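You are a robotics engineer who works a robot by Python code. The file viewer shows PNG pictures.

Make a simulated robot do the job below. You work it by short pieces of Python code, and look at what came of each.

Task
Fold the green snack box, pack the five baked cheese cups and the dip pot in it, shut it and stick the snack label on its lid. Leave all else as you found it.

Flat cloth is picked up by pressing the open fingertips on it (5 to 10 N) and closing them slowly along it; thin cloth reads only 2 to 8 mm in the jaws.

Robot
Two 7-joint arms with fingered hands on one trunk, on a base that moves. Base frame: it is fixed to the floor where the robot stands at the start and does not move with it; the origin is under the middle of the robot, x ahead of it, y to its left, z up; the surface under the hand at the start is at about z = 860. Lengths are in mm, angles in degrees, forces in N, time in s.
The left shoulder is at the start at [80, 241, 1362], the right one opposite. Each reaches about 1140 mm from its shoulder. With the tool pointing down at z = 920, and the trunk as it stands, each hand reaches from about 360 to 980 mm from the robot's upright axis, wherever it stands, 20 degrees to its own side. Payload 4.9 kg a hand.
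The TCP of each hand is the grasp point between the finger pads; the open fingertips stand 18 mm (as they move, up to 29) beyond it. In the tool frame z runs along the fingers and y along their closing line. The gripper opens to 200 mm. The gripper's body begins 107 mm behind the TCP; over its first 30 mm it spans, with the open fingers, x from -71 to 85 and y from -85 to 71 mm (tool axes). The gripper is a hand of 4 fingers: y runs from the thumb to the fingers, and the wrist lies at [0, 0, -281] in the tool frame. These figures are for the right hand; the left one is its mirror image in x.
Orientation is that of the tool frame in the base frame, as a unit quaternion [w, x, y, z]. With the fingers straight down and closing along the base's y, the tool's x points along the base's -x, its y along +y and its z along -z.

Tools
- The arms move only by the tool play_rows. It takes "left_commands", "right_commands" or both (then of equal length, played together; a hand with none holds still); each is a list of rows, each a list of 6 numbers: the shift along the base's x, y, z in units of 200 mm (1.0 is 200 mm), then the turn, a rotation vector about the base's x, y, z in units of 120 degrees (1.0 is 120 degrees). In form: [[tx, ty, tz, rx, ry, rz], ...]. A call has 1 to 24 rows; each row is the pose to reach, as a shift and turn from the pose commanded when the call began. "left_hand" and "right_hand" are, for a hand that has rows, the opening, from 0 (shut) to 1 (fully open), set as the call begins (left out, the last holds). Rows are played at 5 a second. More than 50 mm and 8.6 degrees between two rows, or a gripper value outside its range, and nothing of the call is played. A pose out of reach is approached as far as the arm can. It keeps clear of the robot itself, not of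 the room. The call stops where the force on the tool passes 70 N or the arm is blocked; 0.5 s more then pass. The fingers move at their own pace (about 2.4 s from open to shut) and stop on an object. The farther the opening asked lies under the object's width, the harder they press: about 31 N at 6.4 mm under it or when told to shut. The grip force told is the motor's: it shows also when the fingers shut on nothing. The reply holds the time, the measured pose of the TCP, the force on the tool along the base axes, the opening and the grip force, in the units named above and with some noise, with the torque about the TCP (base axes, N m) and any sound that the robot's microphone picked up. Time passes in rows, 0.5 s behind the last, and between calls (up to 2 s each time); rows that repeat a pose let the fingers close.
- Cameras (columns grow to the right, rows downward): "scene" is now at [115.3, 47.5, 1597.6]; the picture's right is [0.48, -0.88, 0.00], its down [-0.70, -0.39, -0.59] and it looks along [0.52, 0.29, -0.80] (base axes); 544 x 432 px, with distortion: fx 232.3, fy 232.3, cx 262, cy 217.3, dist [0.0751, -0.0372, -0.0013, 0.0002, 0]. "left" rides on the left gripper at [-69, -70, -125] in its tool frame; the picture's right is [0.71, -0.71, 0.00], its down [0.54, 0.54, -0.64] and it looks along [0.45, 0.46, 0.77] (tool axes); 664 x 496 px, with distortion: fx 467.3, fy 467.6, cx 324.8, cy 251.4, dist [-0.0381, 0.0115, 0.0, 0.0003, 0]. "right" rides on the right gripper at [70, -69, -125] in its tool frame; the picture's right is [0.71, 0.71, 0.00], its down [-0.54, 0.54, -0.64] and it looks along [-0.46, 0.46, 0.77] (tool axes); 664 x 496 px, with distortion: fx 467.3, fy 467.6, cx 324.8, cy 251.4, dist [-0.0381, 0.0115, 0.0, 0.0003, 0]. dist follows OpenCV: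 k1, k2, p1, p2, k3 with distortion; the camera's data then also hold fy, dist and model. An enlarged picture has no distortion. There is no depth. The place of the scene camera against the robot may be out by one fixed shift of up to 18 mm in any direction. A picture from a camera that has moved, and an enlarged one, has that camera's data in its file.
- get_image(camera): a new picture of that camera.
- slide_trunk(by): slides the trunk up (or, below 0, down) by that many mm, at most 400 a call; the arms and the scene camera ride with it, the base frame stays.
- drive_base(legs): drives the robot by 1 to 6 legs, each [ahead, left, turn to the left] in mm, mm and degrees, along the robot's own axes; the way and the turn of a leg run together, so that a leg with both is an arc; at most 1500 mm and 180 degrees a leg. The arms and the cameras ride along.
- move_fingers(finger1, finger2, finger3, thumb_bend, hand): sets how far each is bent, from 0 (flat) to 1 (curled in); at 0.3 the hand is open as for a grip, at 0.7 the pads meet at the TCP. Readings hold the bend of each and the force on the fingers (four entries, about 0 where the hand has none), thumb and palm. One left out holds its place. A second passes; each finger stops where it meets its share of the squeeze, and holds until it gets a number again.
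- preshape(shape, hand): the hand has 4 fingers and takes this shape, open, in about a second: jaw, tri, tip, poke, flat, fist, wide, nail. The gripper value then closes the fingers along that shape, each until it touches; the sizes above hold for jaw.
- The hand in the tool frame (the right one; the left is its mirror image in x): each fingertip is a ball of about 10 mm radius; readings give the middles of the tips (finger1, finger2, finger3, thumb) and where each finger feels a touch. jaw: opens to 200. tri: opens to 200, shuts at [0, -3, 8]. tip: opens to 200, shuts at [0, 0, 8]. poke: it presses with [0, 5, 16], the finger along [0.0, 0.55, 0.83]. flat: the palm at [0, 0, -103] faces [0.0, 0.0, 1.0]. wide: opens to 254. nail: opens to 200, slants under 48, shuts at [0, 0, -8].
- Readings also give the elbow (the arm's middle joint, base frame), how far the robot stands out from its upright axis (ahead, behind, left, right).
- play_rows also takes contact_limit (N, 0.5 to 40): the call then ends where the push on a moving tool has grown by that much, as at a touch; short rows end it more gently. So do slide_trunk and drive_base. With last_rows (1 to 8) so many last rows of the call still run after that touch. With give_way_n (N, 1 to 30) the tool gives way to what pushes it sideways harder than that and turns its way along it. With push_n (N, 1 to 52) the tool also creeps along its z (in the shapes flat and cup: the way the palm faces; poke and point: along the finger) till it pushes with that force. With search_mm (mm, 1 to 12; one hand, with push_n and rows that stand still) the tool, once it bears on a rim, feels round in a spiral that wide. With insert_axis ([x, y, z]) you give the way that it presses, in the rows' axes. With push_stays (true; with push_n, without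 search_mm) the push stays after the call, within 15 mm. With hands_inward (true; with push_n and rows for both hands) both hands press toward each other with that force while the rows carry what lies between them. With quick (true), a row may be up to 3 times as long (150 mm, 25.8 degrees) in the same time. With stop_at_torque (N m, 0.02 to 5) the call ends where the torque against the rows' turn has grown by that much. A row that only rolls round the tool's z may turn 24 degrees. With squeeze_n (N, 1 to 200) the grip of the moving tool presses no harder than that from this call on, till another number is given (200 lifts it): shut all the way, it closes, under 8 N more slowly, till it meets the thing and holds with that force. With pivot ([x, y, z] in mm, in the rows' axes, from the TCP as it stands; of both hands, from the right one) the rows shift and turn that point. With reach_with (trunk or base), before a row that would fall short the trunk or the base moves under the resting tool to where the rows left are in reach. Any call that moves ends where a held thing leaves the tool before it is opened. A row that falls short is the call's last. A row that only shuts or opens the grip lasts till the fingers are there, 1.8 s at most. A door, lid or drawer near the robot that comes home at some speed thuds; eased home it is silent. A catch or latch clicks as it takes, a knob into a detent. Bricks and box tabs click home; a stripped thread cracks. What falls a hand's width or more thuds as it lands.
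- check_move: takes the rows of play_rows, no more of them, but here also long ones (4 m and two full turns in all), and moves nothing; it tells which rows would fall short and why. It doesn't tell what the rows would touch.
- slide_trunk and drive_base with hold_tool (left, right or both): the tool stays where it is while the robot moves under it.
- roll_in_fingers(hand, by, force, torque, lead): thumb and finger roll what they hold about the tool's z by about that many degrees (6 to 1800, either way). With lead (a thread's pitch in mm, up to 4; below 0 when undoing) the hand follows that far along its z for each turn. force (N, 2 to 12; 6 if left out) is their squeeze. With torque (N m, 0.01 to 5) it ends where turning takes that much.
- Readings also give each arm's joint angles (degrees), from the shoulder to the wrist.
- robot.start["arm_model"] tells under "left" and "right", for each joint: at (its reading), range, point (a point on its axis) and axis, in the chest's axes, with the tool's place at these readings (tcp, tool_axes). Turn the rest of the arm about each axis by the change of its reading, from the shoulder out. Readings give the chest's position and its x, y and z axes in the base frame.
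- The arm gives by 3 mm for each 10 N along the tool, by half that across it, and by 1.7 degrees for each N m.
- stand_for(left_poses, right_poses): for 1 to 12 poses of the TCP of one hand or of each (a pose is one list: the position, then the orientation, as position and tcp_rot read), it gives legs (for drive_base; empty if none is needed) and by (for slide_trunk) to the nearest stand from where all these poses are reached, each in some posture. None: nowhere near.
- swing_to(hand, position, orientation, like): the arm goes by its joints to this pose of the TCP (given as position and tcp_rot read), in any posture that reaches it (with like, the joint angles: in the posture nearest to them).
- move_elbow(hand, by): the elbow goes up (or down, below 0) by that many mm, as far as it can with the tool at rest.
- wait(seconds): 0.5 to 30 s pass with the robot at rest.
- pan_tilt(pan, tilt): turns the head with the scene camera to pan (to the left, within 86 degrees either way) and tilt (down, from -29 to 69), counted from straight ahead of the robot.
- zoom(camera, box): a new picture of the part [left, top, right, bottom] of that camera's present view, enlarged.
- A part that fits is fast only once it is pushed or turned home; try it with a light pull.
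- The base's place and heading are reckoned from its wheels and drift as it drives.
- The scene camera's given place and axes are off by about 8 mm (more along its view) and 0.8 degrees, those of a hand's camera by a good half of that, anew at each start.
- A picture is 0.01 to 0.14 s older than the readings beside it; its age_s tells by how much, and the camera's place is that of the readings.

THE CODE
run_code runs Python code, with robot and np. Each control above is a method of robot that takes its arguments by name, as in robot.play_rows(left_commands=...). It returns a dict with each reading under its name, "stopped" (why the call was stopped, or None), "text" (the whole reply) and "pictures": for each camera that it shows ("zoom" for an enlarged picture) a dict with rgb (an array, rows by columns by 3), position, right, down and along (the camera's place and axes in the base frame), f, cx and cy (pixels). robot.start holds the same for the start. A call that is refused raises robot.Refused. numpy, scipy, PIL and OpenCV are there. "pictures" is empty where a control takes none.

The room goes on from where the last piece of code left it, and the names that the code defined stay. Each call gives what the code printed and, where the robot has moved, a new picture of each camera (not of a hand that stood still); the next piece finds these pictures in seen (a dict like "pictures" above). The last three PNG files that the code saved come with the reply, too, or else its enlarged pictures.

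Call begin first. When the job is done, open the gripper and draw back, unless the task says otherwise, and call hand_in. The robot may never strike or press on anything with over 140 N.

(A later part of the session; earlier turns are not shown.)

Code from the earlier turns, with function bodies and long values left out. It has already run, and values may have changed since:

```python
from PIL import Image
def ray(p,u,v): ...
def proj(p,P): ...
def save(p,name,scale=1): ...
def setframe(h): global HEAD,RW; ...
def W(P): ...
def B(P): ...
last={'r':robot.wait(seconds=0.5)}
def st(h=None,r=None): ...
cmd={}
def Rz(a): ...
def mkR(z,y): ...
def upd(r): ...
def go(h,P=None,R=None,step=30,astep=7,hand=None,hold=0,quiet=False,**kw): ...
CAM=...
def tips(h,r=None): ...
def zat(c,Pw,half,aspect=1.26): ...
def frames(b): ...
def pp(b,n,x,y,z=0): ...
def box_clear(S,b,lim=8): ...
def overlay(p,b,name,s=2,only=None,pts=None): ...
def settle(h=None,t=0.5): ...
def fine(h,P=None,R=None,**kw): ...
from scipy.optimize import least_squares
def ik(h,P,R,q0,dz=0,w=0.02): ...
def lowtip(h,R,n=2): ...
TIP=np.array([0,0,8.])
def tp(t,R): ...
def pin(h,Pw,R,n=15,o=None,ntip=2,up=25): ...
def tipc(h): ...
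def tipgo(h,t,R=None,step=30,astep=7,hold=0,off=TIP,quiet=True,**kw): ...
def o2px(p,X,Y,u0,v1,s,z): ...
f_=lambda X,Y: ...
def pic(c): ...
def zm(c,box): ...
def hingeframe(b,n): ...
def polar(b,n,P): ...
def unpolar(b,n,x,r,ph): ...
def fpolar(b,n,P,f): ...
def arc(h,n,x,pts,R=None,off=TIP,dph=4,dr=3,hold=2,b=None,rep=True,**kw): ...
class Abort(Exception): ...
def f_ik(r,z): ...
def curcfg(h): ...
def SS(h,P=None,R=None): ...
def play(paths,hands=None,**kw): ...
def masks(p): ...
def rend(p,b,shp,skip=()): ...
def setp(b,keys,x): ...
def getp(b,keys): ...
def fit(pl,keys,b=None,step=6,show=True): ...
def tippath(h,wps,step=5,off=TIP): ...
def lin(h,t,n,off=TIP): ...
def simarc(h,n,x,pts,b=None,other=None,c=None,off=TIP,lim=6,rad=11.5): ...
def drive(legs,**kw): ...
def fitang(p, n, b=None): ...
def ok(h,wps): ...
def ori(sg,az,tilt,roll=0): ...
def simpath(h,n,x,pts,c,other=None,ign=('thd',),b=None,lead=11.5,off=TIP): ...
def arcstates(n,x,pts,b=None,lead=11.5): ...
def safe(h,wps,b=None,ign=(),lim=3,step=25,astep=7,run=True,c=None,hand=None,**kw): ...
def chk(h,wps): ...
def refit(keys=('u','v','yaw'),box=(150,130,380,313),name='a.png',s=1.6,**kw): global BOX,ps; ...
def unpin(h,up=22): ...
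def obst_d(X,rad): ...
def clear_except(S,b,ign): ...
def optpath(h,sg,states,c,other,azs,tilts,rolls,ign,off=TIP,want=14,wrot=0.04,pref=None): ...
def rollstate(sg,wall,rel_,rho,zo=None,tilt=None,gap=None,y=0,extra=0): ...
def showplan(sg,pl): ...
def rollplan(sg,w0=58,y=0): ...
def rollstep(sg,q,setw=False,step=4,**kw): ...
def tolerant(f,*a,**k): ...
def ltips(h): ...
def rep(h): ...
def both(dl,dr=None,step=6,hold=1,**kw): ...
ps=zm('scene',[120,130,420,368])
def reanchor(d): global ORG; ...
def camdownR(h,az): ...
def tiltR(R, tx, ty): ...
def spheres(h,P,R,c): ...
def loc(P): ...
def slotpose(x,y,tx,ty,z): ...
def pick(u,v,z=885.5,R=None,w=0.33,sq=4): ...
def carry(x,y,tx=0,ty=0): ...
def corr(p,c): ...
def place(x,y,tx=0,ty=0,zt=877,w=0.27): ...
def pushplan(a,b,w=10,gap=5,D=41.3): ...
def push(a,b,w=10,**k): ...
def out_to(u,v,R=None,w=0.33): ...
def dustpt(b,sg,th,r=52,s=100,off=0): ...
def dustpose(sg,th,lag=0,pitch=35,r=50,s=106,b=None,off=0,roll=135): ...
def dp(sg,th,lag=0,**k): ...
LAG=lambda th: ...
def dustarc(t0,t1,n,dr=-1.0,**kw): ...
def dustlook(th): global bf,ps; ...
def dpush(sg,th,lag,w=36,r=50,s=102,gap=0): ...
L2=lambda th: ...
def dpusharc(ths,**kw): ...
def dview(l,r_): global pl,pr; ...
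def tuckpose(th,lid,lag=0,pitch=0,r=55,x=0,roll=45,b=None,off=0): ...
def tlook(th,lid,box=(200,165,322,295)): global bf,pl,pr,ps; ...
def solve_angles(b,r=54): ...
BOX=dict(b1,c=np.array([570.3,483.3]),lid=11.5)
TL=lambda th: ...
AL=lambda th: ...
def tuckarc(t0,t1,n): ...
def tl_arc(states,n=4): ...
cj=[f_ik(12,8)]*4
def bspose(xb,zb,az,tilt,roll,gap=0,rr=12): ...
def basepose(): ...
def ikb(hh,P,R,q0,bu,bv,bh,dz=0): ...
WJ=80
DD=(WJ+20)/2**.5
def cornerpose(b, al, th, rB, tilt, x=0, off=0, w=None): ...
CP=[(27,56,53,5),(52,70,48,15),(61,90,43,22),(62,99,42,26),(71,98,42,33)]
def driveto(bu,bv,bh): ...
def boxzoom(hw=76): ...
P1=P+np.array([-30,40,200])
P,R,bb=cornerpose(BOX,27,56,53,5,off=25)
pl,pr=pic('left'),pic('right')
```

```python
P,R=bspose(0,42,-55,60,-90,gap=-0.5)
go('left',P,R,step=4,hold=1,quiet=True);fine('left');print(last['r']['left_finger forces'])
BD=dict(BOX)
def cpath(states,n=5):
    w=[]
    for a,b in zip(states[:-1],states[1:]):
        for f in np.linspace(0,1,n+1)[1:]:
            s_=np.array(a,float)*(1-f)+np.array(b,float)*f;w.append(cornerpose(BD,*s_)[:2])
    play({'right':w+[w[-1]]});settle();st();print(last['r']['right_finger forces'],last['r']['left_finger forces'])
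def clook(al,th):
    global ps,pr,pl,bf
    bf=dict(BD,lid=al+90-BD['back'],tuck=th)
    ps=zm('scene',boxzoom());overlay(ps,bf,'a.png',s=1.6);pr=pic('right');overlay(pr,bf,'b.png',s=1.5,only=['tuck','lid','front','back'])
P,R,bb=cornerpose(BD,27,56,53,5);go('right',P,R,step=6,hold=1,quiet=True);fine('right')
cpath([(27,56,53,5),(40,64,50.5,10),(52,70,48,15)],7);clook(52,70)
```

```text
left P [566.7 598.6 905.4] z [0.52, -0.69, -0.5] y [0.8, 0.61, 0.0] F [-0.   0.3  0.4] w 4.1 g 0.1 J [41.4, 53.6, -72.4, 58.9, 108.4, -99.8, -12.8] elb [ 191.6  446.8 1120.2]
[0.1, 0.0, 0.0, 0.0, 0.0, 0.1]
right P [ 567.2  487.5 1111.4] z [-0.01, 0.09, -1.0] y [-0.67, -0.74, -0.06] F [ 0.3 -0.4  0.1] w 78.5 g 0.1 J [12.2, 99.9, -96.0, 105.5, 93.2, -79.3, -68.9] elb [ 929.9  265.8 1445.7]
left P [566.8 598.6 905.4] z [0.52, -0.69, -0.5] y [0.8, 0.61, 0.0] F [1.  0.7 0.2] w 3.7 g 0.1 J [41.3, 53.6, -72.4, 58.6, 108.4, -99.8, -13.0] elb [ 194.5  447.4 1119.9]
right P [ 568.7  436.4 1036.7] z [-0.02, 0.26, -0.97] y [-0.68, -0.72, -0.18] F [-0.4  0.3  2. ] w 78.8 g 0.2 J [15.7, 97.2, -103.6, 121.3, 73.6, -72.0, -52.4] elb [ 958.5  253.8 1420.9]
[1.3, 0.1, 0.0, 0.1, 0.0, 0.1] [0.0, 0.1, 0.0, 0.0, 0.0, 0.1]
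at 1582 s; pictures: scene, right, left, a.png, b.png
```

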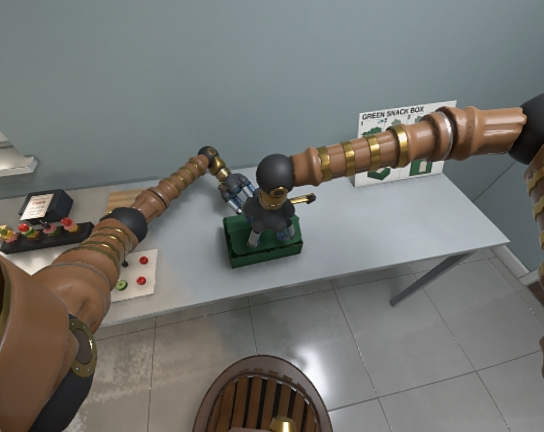

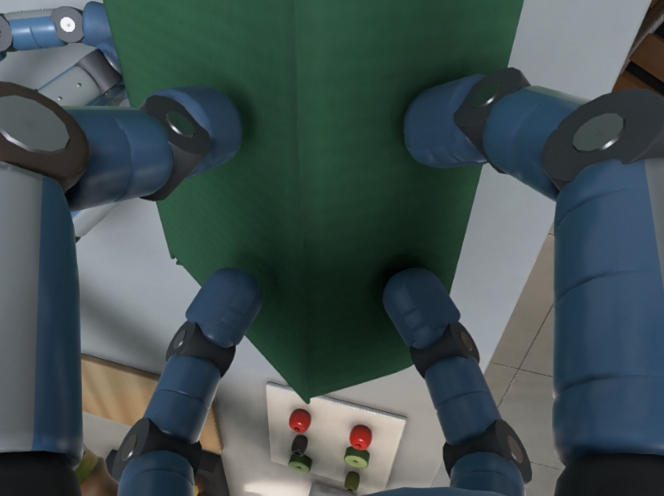

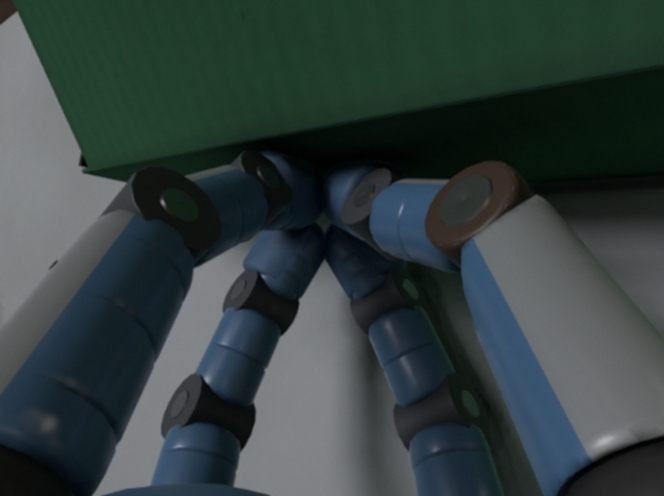

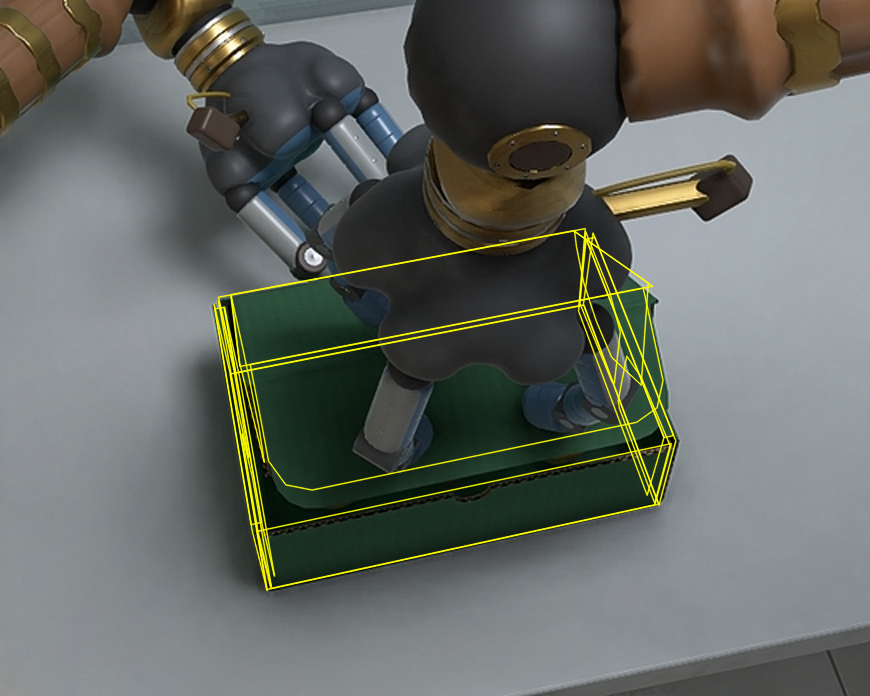

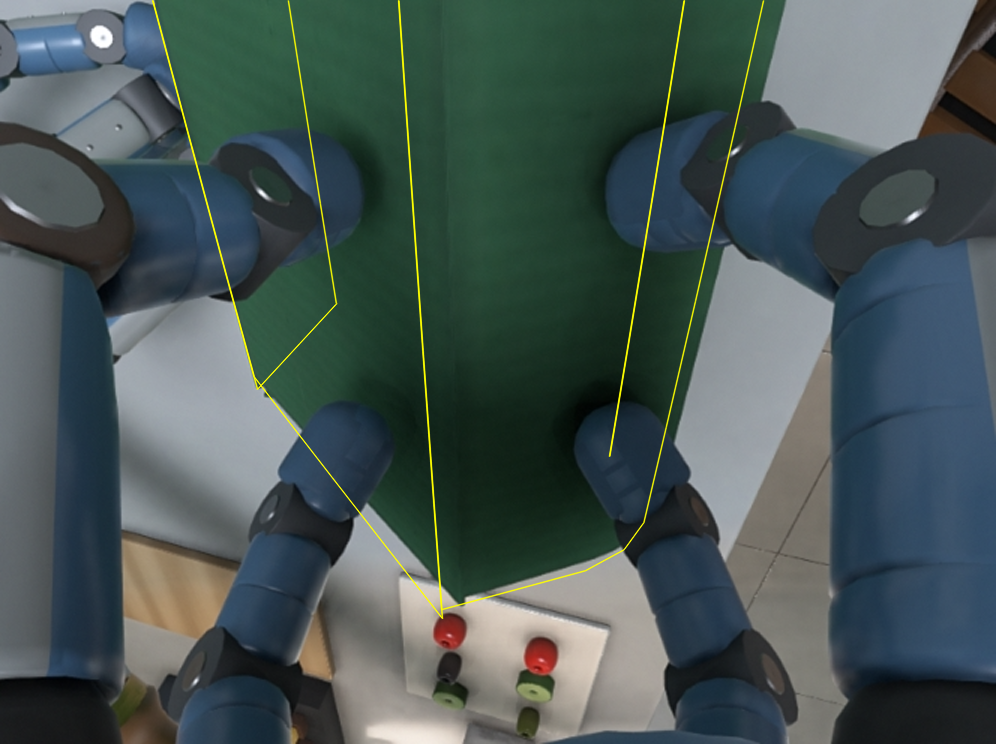

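```python
def linefit(p,obs,x0,keys,s=1.5,b=None):
    b=b or BD
    def f(x):
        bb=setp(b,keys,x);o=[]
        for pn,a,c,pts in obs:
            A=pp(bb,pn,*a);C=pp(bb,pn,*c)
            for px in pts:
                o_,r_=ray(p,(px[0]+.5)/s-.5,(px[1]+.5)/s-.5);o_=W(o_);r_=np.array(r_)@RW
                if np.allclose(A,C): o+=list(np.cross(A-o_,r_))
                else: n=np.cross(C-A,r_);o.append((A-o_)@n/np.linalg.norm(n))
        return np.array(o)
    s_=least_squares(f,x0);print(dict(zip(keys,s_.x.round(1))),s_.fun.round(1));return setp(b,keys,s_.x)
b3=linefit(pr,[('lid',(-115,159.5,0),(-115,159.5,0),[(461,603)]),('tuck',(-90,71.5,-1.5),(90,71.5,-1.5),[(786,0),(722,245),(683,420)])],[60,65],['lid','tuck'])
overlay(pr,b3,'b.png',s=1.5,only=['tuck','lid','front','back']);overlay(ps,b3,'a.png',s=1.6)
def tipsin(b,pn): 
    F=np.linalg.inv(frames(b)[pn]);return (np.c_[tips('right'),np.ones(4)]@F.T)[:,:3].round(1)
print(tipsin(b3,'tuck'),tipsin(b3,'lid'))
```

```text
{'lid': np.float64(59.9), 'tuck': np.float64(68.6)} [ 0.1 -0.3 -0.3  0.3 -0.7  0.4]
[[ 35.7  40.4 -14.1]
 [-34.6  40.1 -14.1]
 [-33.6 -25.4   8.6]
 [ 35.2 -26.1   8.9]] [[ 35.7 187.4  32.5]
 [-34.6 187.3  32.2]
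 [-33.6 142.2 -20.5]
 [ 35.2 141.7 -21.1]]
at 1582 s; pictures: b.png, a.png
```

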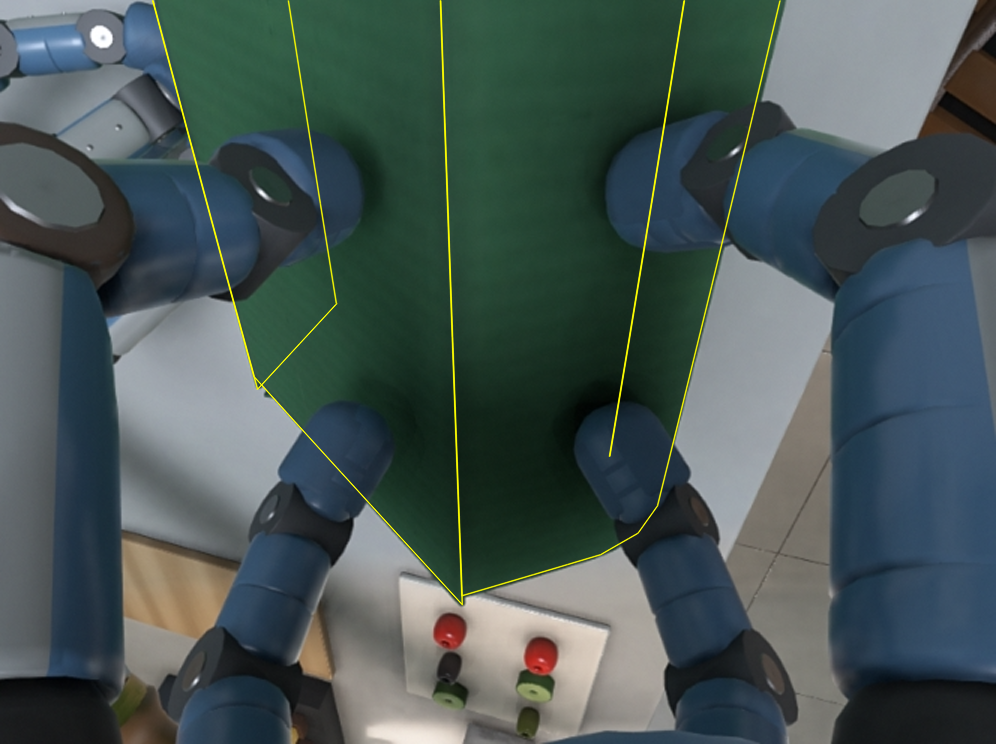

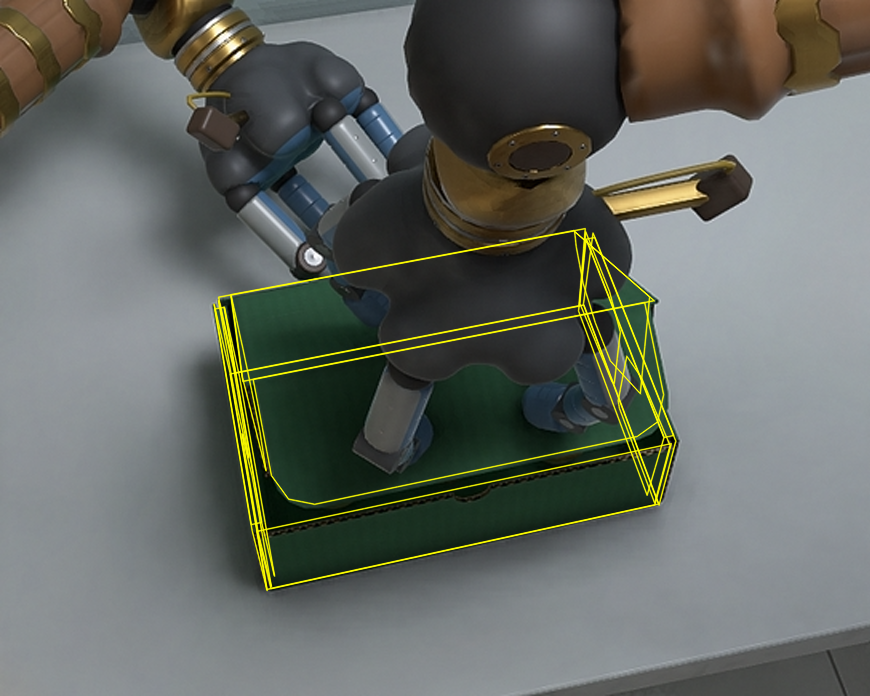

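```python
def cornerpose2(b,al,th,rB,tilt,off=2.5): return cornerpose(b,al,th,rB,tilt,0,off,w=78.8)
def cpath(states,n=5):
    w=[]
    for a,b in zip(states[:-1],states[1:]):
        for f in np.linspace(0,1,n+1)[1:]:
            s_=np.array(a,float)*(1-f)+np.array(b,float)*f;w.append(cornerpose2(BD,*s_)[:2])
    play({'right':w+[w[-1]]});settle();st();print(last['r']['right_finger forces'],last['r']['left_finger forces'])
print(cornerpose2(BD,55,68.6,40.3,15)[0],cmd['right'][0])
cpath([(55,68.6,40.3,15),(57,78,38.5,18),(59,88,37,21)],6);clook(59,88)
```

```text
[ 567.8  436.2 1036.8] [ 567.8  436.1 1038.6]
left P [566.7 598.9 905.6] z [0.52, -0.69, -0.5] y [0.8, 0.61, 0.0] F [ 0.   2.1 -0.4] w 3.7 g 0.0 J [41.2, 53.6, -72.4, 58.4, 108.4, -99.8, -13.1] elb [ 193.9  448.8 1118.7]
right P [ 569.4  437.1 1018.6] z [-0.02, 0.36, -0.93] y [-0.68, -0.69, -0.25] F [-0.7 -2.6  2.4] w 79.2 g 0.1 J [16.0, 95.4, -106.6, 124.8, 62.6, -71.6, -45.9] elb [ 962.2  251.6 1403.2]
[2.8, 1.1, 0.0, 0.0, 0.0, 0.0] [0.0, 0.0, 0.0, 0.0, 3.1, 0.0]
at 1585 s; pictures: scene, right, a.png, b.png
```

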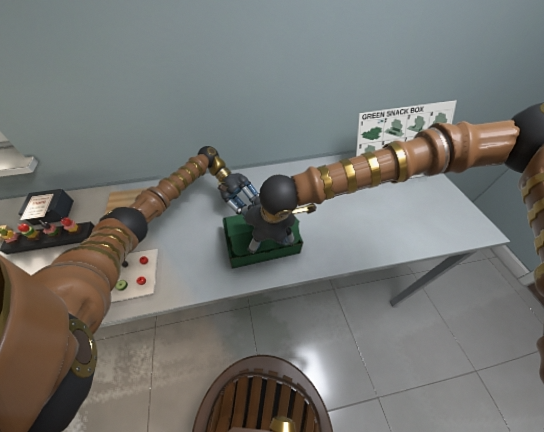

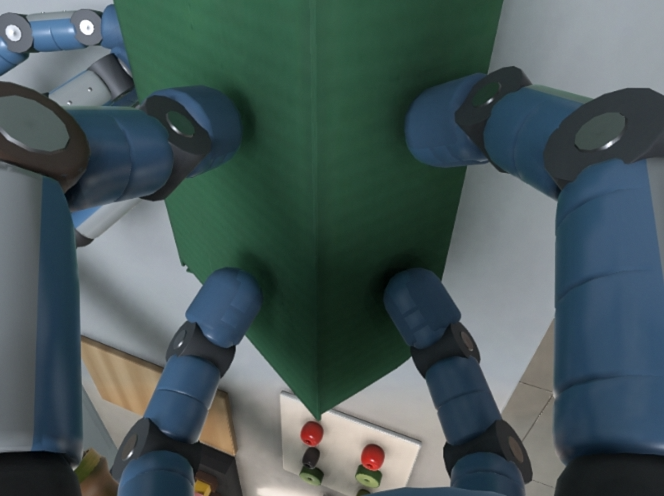

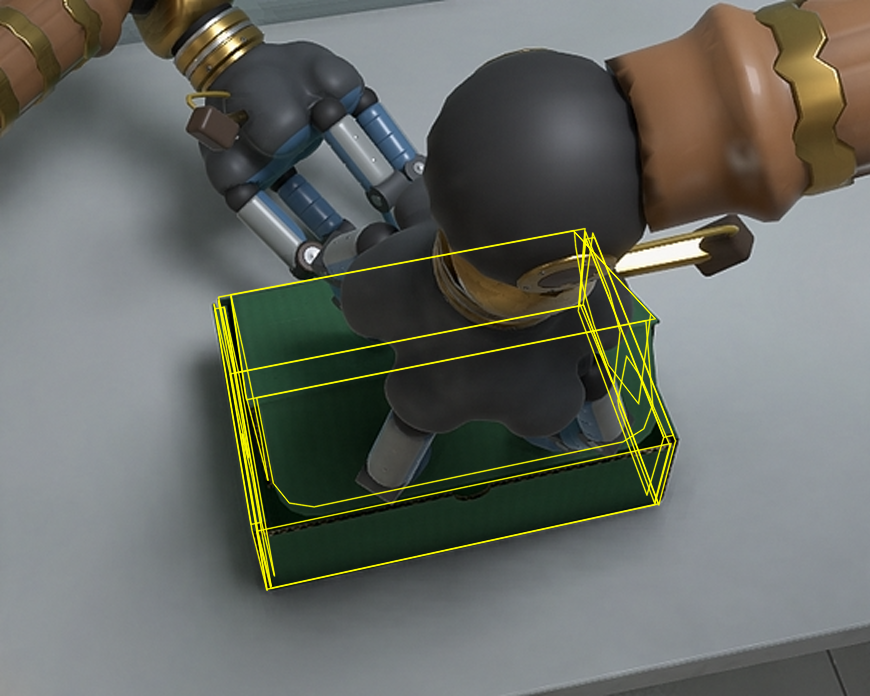

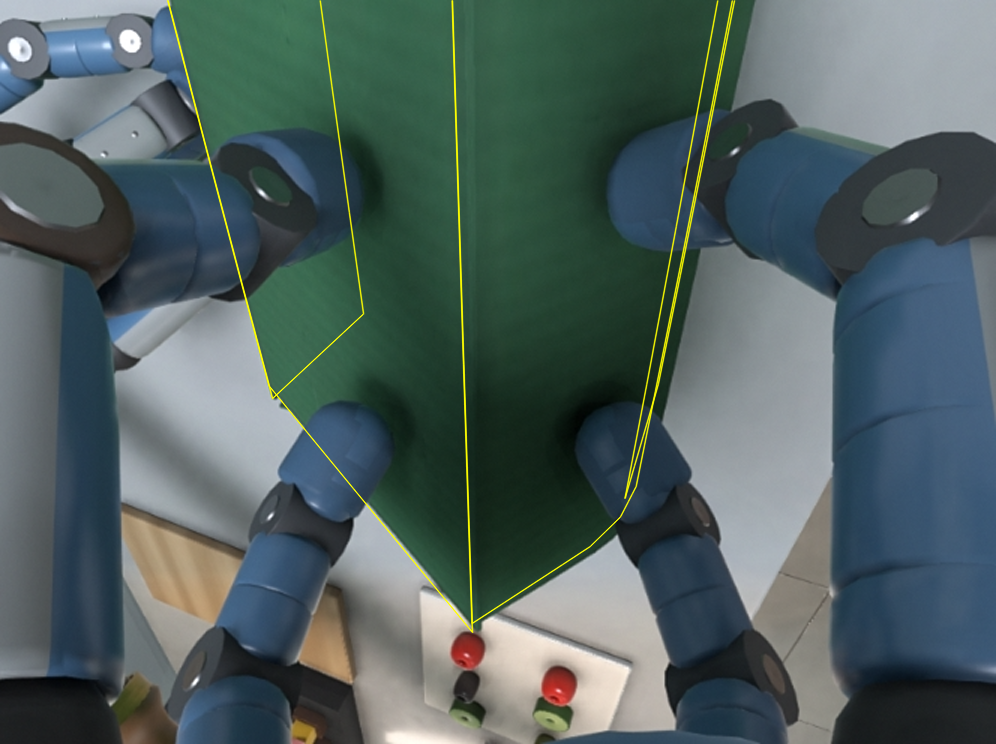

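```python
b3=linefit(pr,[('lid',(-115,159.5,0),(-115,159.5,0),[(479,629)]),('tuck',(-90,71.5,-1.5),(90,71.5,-1.5),[(755,0),(700,250),(665,410)])],[64,85],['lid','tuck'])
print(tipsin(b3,'tuck'),tipsin(b3,'lid'),loc(pp(b3,'tuck',0,71.5,-1.5)))
cpath([(59,88,37,21),(60.5,98,35,24)],6);clook(60.5,94)
za=zat('scene',pp(BOX,'base',-80,-80,80),14);zb=zat('scene',pp(BOX,'base',80,-80,80),14)
Image.fromarray(np.hstack([za['rgb'],zb['rgb']])).save('c.png')
```

```text
{'lid': np.float64(64.8), 'tuck': np.float64(85.2)} [-0.2  0.4  0.5  0.3 -0.1 -0.2]
[[ 36.2  35.2 -14.1]
 [-34.1  34.5 -13.8]
 [-32.7 -22.7  25.4]
 [ 36.2 -23.   25.6]] [[ 36.2 176.5  33.9]
 [-34.1 176.1  33.2]
 [-32.7 132.3 -20.6]
 [ 36.2 132.1 -20.8]] [  0.  -91.7  99.8]
left P [566.1 598.  907.2] z [0.52, -0.69, -0.5] y [0.8, 0.61, 0.0] F [-0.5  2.6 -0.3] w 3.7 g 0.2 J [41.2, 53.6, -72.4, 58.4, 108.4, -99.8, -13.1] elb [ 194.7  447.7 1118.9]
right P [ 567.2  438.8 1010.9] z [-0.02, 0.4, -0.92] y [-0.68, -0.68, -0.28] F [ 0.2 -4.2  2.5] w 78.7 g 0.1 J [16.0, 94.4, -107.8, 125.7, 58.1, -71.7, -43.7] elb [ 961.7  252.1 1395.9]
[3.6, 0.7, 0.1, 0.0, 0.0, 0.0] [0.2, 0.1, 0.1, 0.0, 4.3, 0.1]
at 1587 s; pictures: scene, right, a.png, b.png, c.png
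```

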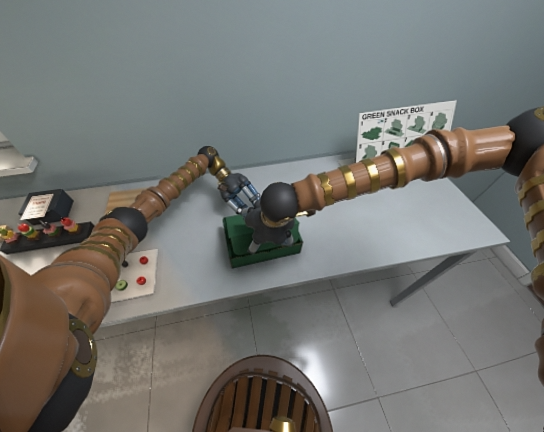

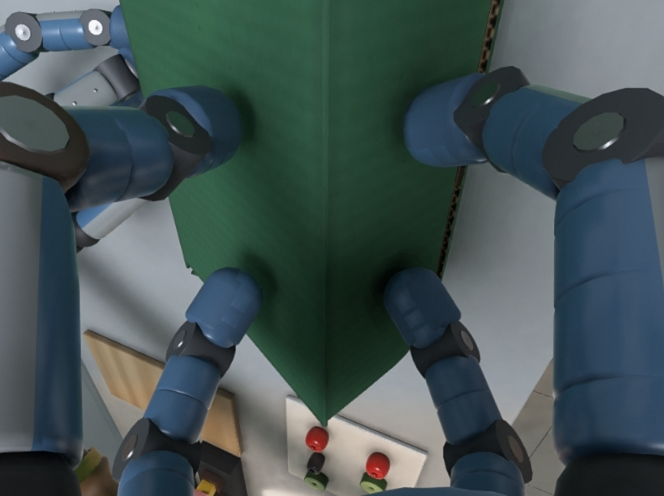

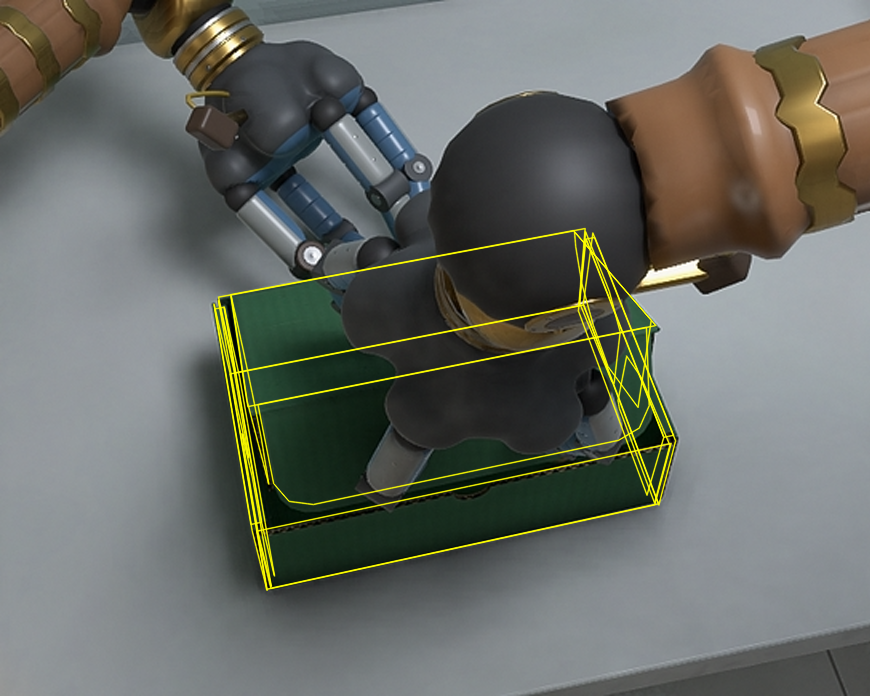

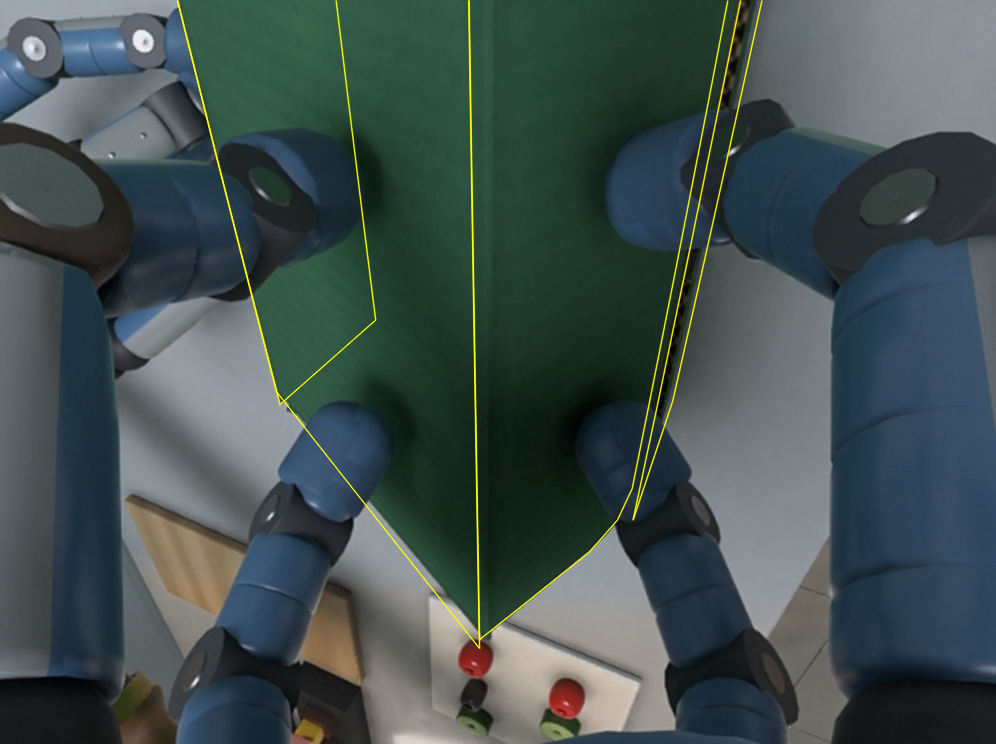

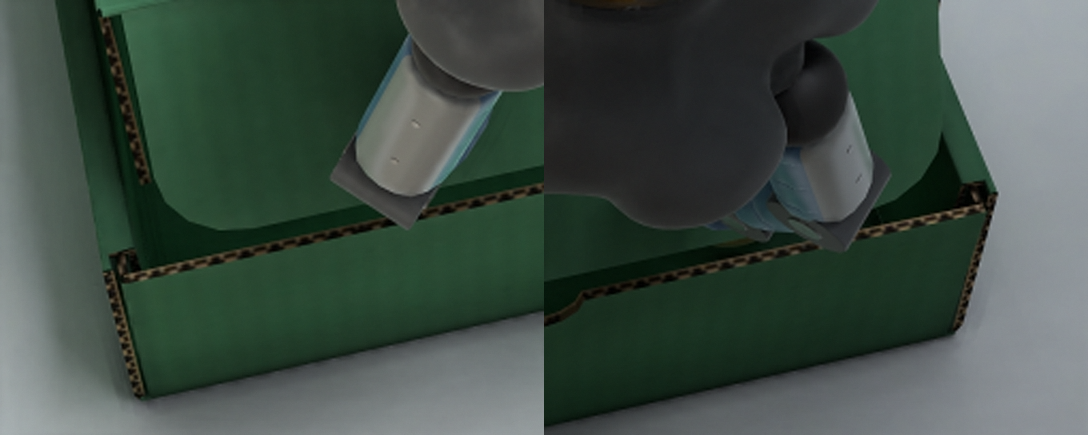

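```python
b3=linefit(pr,[('lid',(-115,159.5,0),(-115,159.5,0),[(488,641)]),('tuck',(-90,71.5,-1.5),(90,71.5,-1.5),[(733,0),(686,250),(652,410)])],[64,85],['lid','tuck'])
print(tipsin(b3,'tuck'),loc(pp(b3,'tuck',0,71.5,-1.5)))
cpath([(60.5,98,35,24),(61.8,101.5,34.5,26)],4);clook(63,97)
z=zm('right',[400,0,560,120]);save(z,'b.png',1.4)
za=zat('scene',pp(BOX,'base',-80,-80,80),14);zb=zat('scene',pp(BOX,'base',80,-80,80),14)
Image.fromarray(np.hstack([za['rgb'],zb['rgb']])).save('c.png');overlay(pr,bf,'a.png',s=1.5,only=['lid']);pass
```

```text
{'lid': np.float64(66.7), 'tuck': np.float64(94.5)} [ 0.1 -0.1 -0.1 -0.3  0.3 -0. ]
[[ 34.2  33.5 -14.1]
 [-35.9  33.7 -14.4]
 [-34.8 -17.6  33.7]
 [ 34.  -18.   34. ]] [  0.  -82.3  88. ]
left P [566.  598.  907.2] z [0.52, -0.69, -0.5] y [0.8, 0.61, 0.0] F [ 0.8  2.6 -0.4] w 3.7 g 0.1 J [41.2, 53.6, -72.4, 58.4, 108.4, -99.8, -13.1] elb [ 195.1  446.7 1121.1]
right P [ 569.7  438.2 1008.3] z [-0.02, 0.43, -0.9] y [-0.68, -0.66, -0.31] F [-1.3 -3.1  1.5] w 78.7 g 0.1 J [16.0, 93.9, -108.8, 127.0, 54.3, -72.5, -41.7] elb [ 962.4  253.2 1393.7]
[2.6, 1.4, 0.0, 0.0, 0.0, 0.0] [0.0, 0.1, 0.0, 0.1, 4.5, 0.1]
at 1589 s; pictures: scene, right, b.png, c.png, a.png
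```

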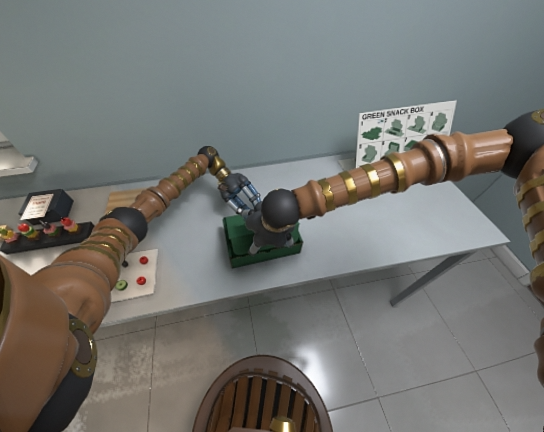

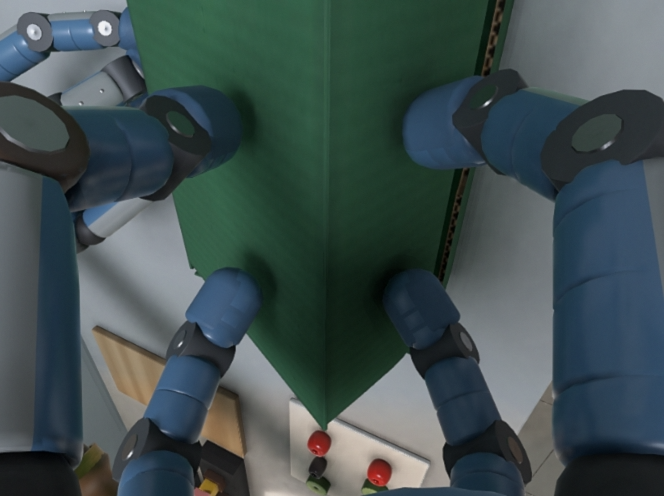

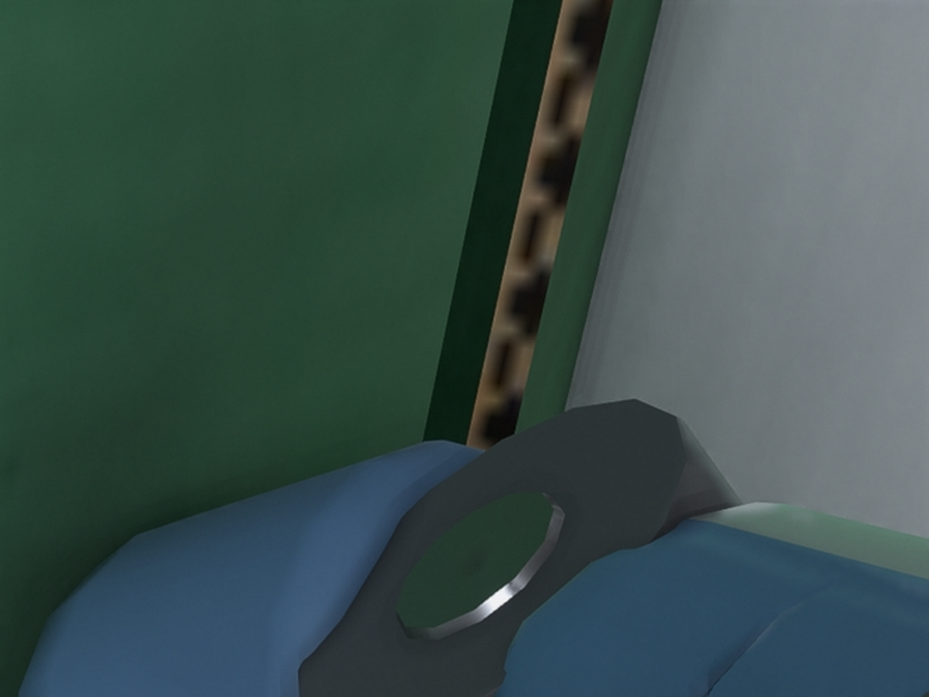

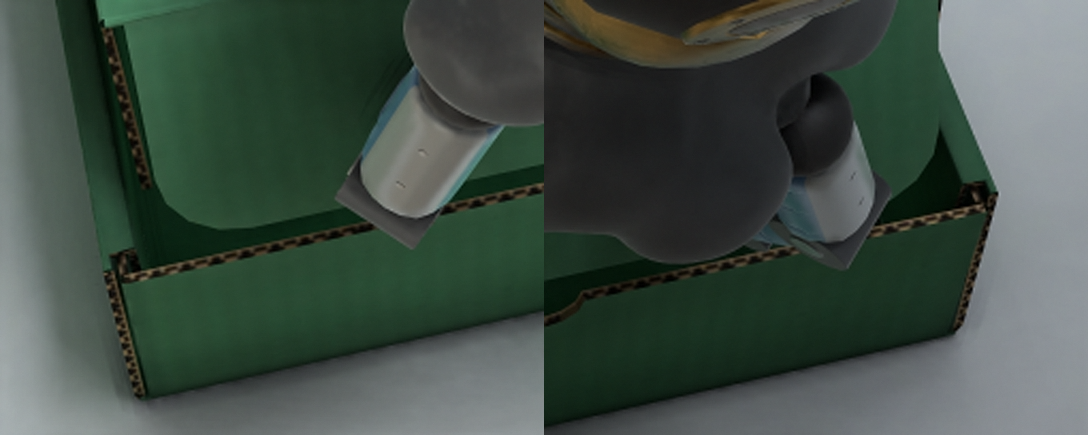

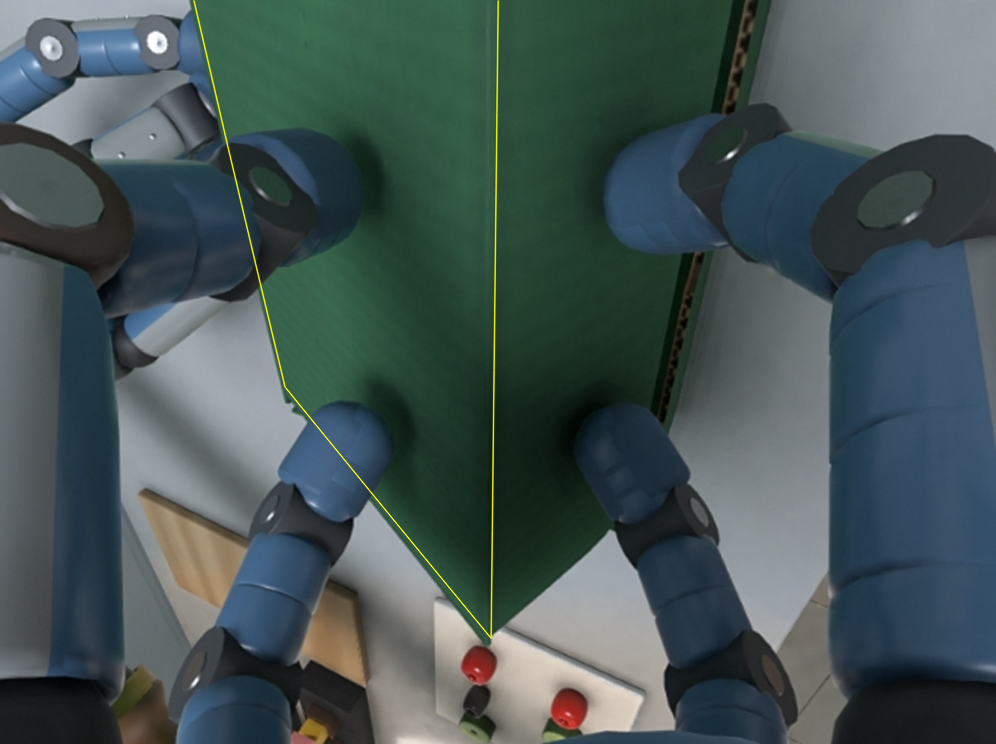

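```python
cpath([(61.8,101.5,34.5,26),(66.5,101.5,34.5,28.5)],6)
za=zat('scene',pp(BOX,'base',-80,-80,80),14);zb=zat('scene',pp(BOX,'base',80,-80,80),14)
Image.fromarray(np.hstack([za['rgb'],zb['rgb']])).save('c.png')
```

```text
left P [566.6 597.9 907. ] z [0.52, -0.69, -0.5] y [0.8, 0.6, 0.0] F [ 0.2  2.6 -1. ] w 5.5 g 0.2 J [41.2, 53.6, -72.4, 58.5, 108.4, -99.8, -13.1] elb [ 193.1  447.4 1116. ]
right P [569.4 434.3 994.8] z [-0.02, 0.48, -0.88] y [-0.68, -0.65, -0.33] F [-0.4 -3.3  0.7] w 79.0 g 0.1 J [16.2, 92.2, -110.8, 128.4, 48.4, -73.3, -38.7] elb [ 962.4  248.5 1375.3]
[2.1, 0.6, 0.0, 0.1, 0.0, 0.1] [0.0, 0.0, 0.0, 0.0, 3.9, 0.1]
at 1591 s; pictures: scene, right, c.png
```

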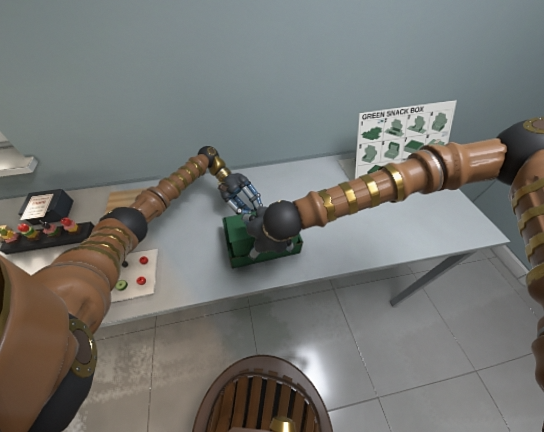

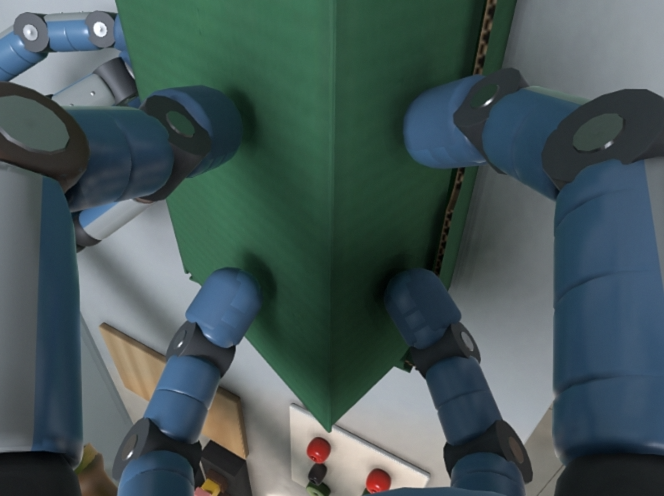

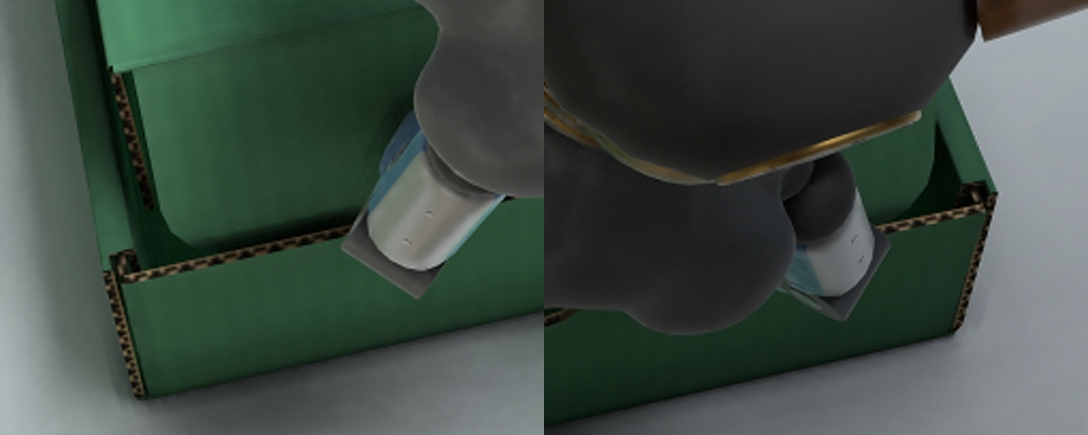

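```python
cpath([(66.5,101.5,34.5,28.5),(72,101,33.5,29)],6)
b4=dict(BD,lid=72+4.9,tuck=97);print(tipsin(b4,'lid'),tipsin(b4,'tuck'),[loc(t) for t in tips('right')])
za=zat('scene',pp(BOX,'base',-80,-80,80),14);zb=zat('scene',pp(BOX,'base',80,-80,80),14)
Image.fromarray(np.hstack([za['rgb'],zb['rgb']])).save('c.png');pr=pic('right');overlay(pr,b4,'a.png',s=1.5,only=['lid','front']);pass
```

```text
left P [566.1 598.2 907.3] z [0.53, -0.69, -0.5] y [0.8, 0.61, 0.0] F [-0.2  3.8 -0.1] w 3.9 g 0.1 J [41.2, 53.6, -72.3, 58.4, 108.4, -99.8, -13.1] elb [ 193.1  447.4 1116. ]
right P [568.8 430.7 980.2] z [-0.02, 0.48, -0.88] y [-0.68, -0.65, -0.34] F [ 0.2 -2.7  0.9] w 79.1 g 0.1 J [16.1, 91.2, -112.8, 128.5, 45.6, -72.6, -37.7] elb [ 960.5  249.2 1369.7]
[2.3, 0.7, 0.0, 0.0, 0.0, 0.1] [0.0, 0.0, 0.1, 0.0, 4.7, 0.0]
[[ 36.2 169.7  37.7]
 [-34.5 170.1  37.7]
 [-33.6 121.8 -13.5]
 [ 35.3 121.4 -13.9]] [[ 36.2  36.2 -14.7]
 [-34.5  36.1 -15.1]
 [-33.6  -8.8  39.1]
 [ 35.3  -9.2  39.5]] [array([ 36.2, -84.6,  94.2]), array([-34.5, -85. ,  94.4]), array([-33.6, -23.3, 128.1]), array([ 35.3, -22.8, 128.4])]
at 1593 s; pictures: scene, right, c.png, a.png
```

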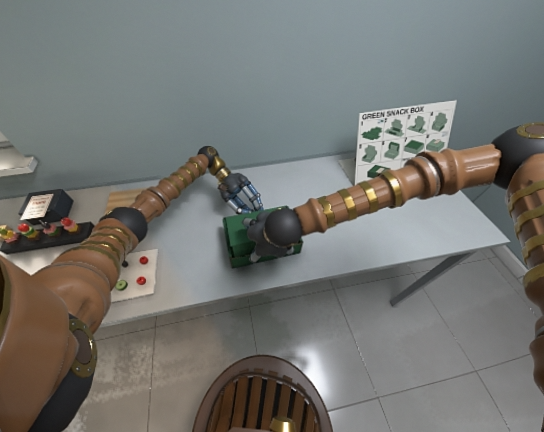

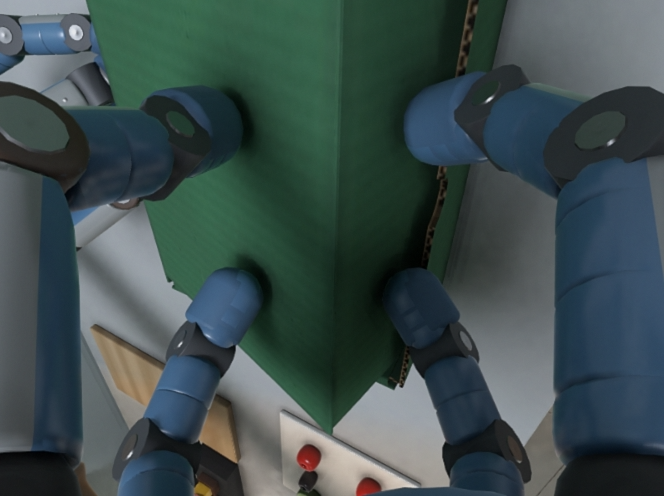

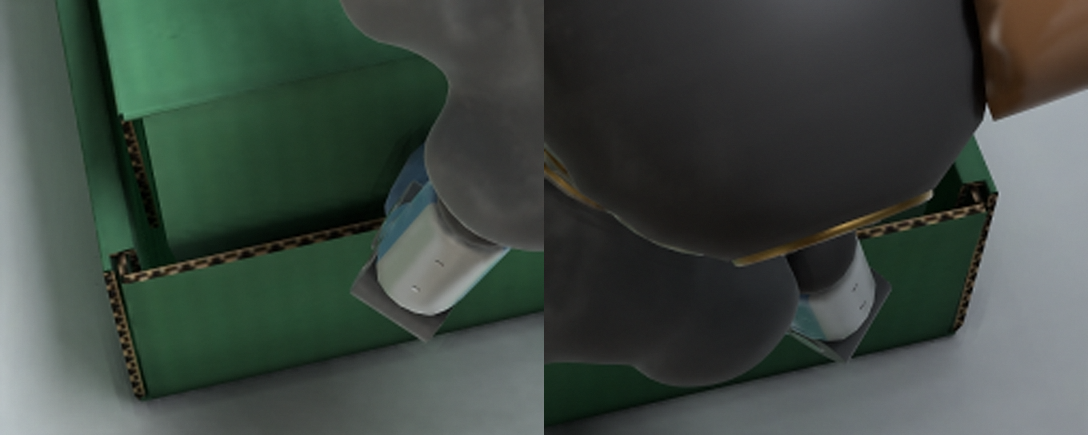

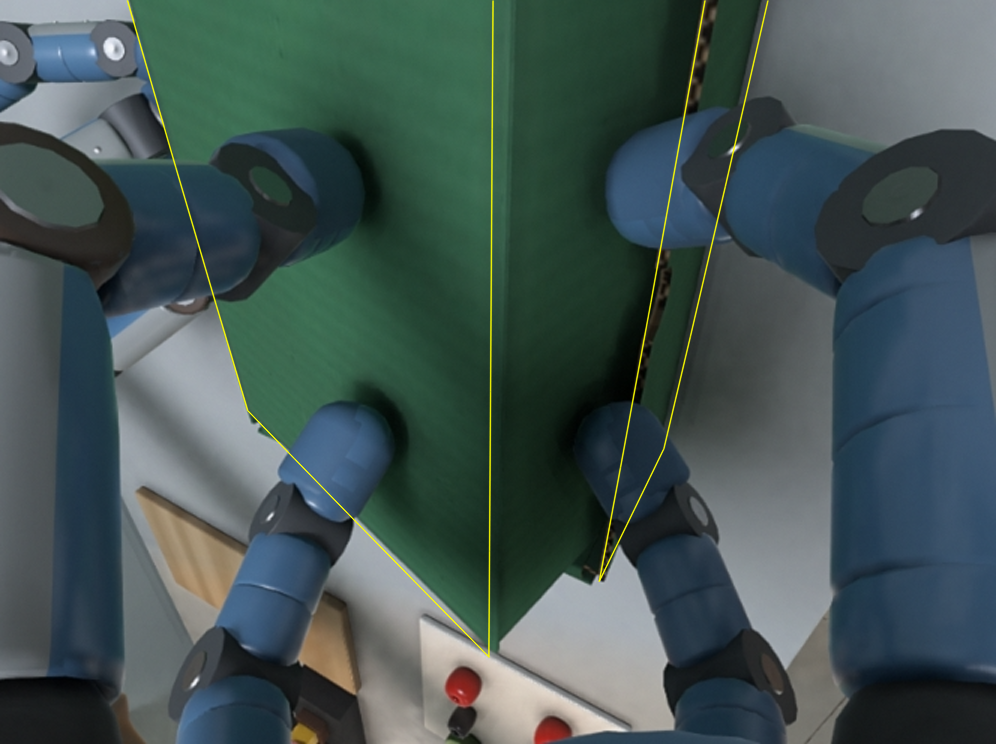

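```python
def Apose(al,s_,tilt,off=12.5,w=79):
    d=(w+20)/2**.5;bb=dict(BD,lid=al+90-BD['back']);Ap=pp(bb,'lid',0,s_,-off)
    Y=Rz(BD['yaw']);t=np.radians(tilt);z=Y@np.array([0,np.sin(t),-np.cos(t)]);e=Y@np.array([0,np.cos(t),np.sin(t)])
    R=mkR(z,Y@np.array([1.,0,0]))@Rz(135)
    return Ap-e*d/2-R@TIP,R
def apath(states,n=5,**kw):
    w=[]
    for a,b in zip(states[:-1],states[1:]):
        for f in np.linspace(0,1,n+1)[1:]:
            w.append(Apose(*(np.array(a,float)*(1-f)+np.array(b,float)*f)))
    r=play({'right':w+[w[-1]]},**kw);settle();st();print(last['r']['right_finger forces'],last['r']['left_finger forces'],r['text'].split('\n')[0][:200], [l for l in r['text'].split('\n') if 'sound' in l or 'heard' in l])
print(Apose(71.5,121.5,29)[0],cmd['right'][0])
apath([(71.5,121.5,29),(74.5,121,24),(79,120,13),(86,119,1)],6)
ps=zm('scene',boxzoom());save(ps,'a.png',1.6)
```

```text
[568.  430.8 979.7] [567.9 433.5 980.9]
left P [567.7 599.1 905.8] z [0.52, -0.69, -0.5] y [0.8, 0.61, 0.0] F [ 0.4 -0.3 -0.8] w 4.7 g 0.0 J [41.7, 54.0, -72.9, 59.4, 109.1, -99.6, -12.4] elb [ 190.9  446.8 1115.8]
right P [568.2 423.  967.5] z [-0.01, 0.02, -1.0] y [-0.68, -0.73, -0.01] F [-0.2 -0.2  1.4] w 80.2 g 0.0 J [12.4, 92.4, -107.4, 111.3, 84.3, -72.2, -62.0] elb [ 940.1  269.6 1375.3]
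[0.0, 0.0, 0.4, 0.1, 1.2, 0.0] [0.0, 0.0, 0.1, 0.0, 0.1, 0.1] time: 1597.5 []
at 1598 s; pictures: scene, right, a.png
```

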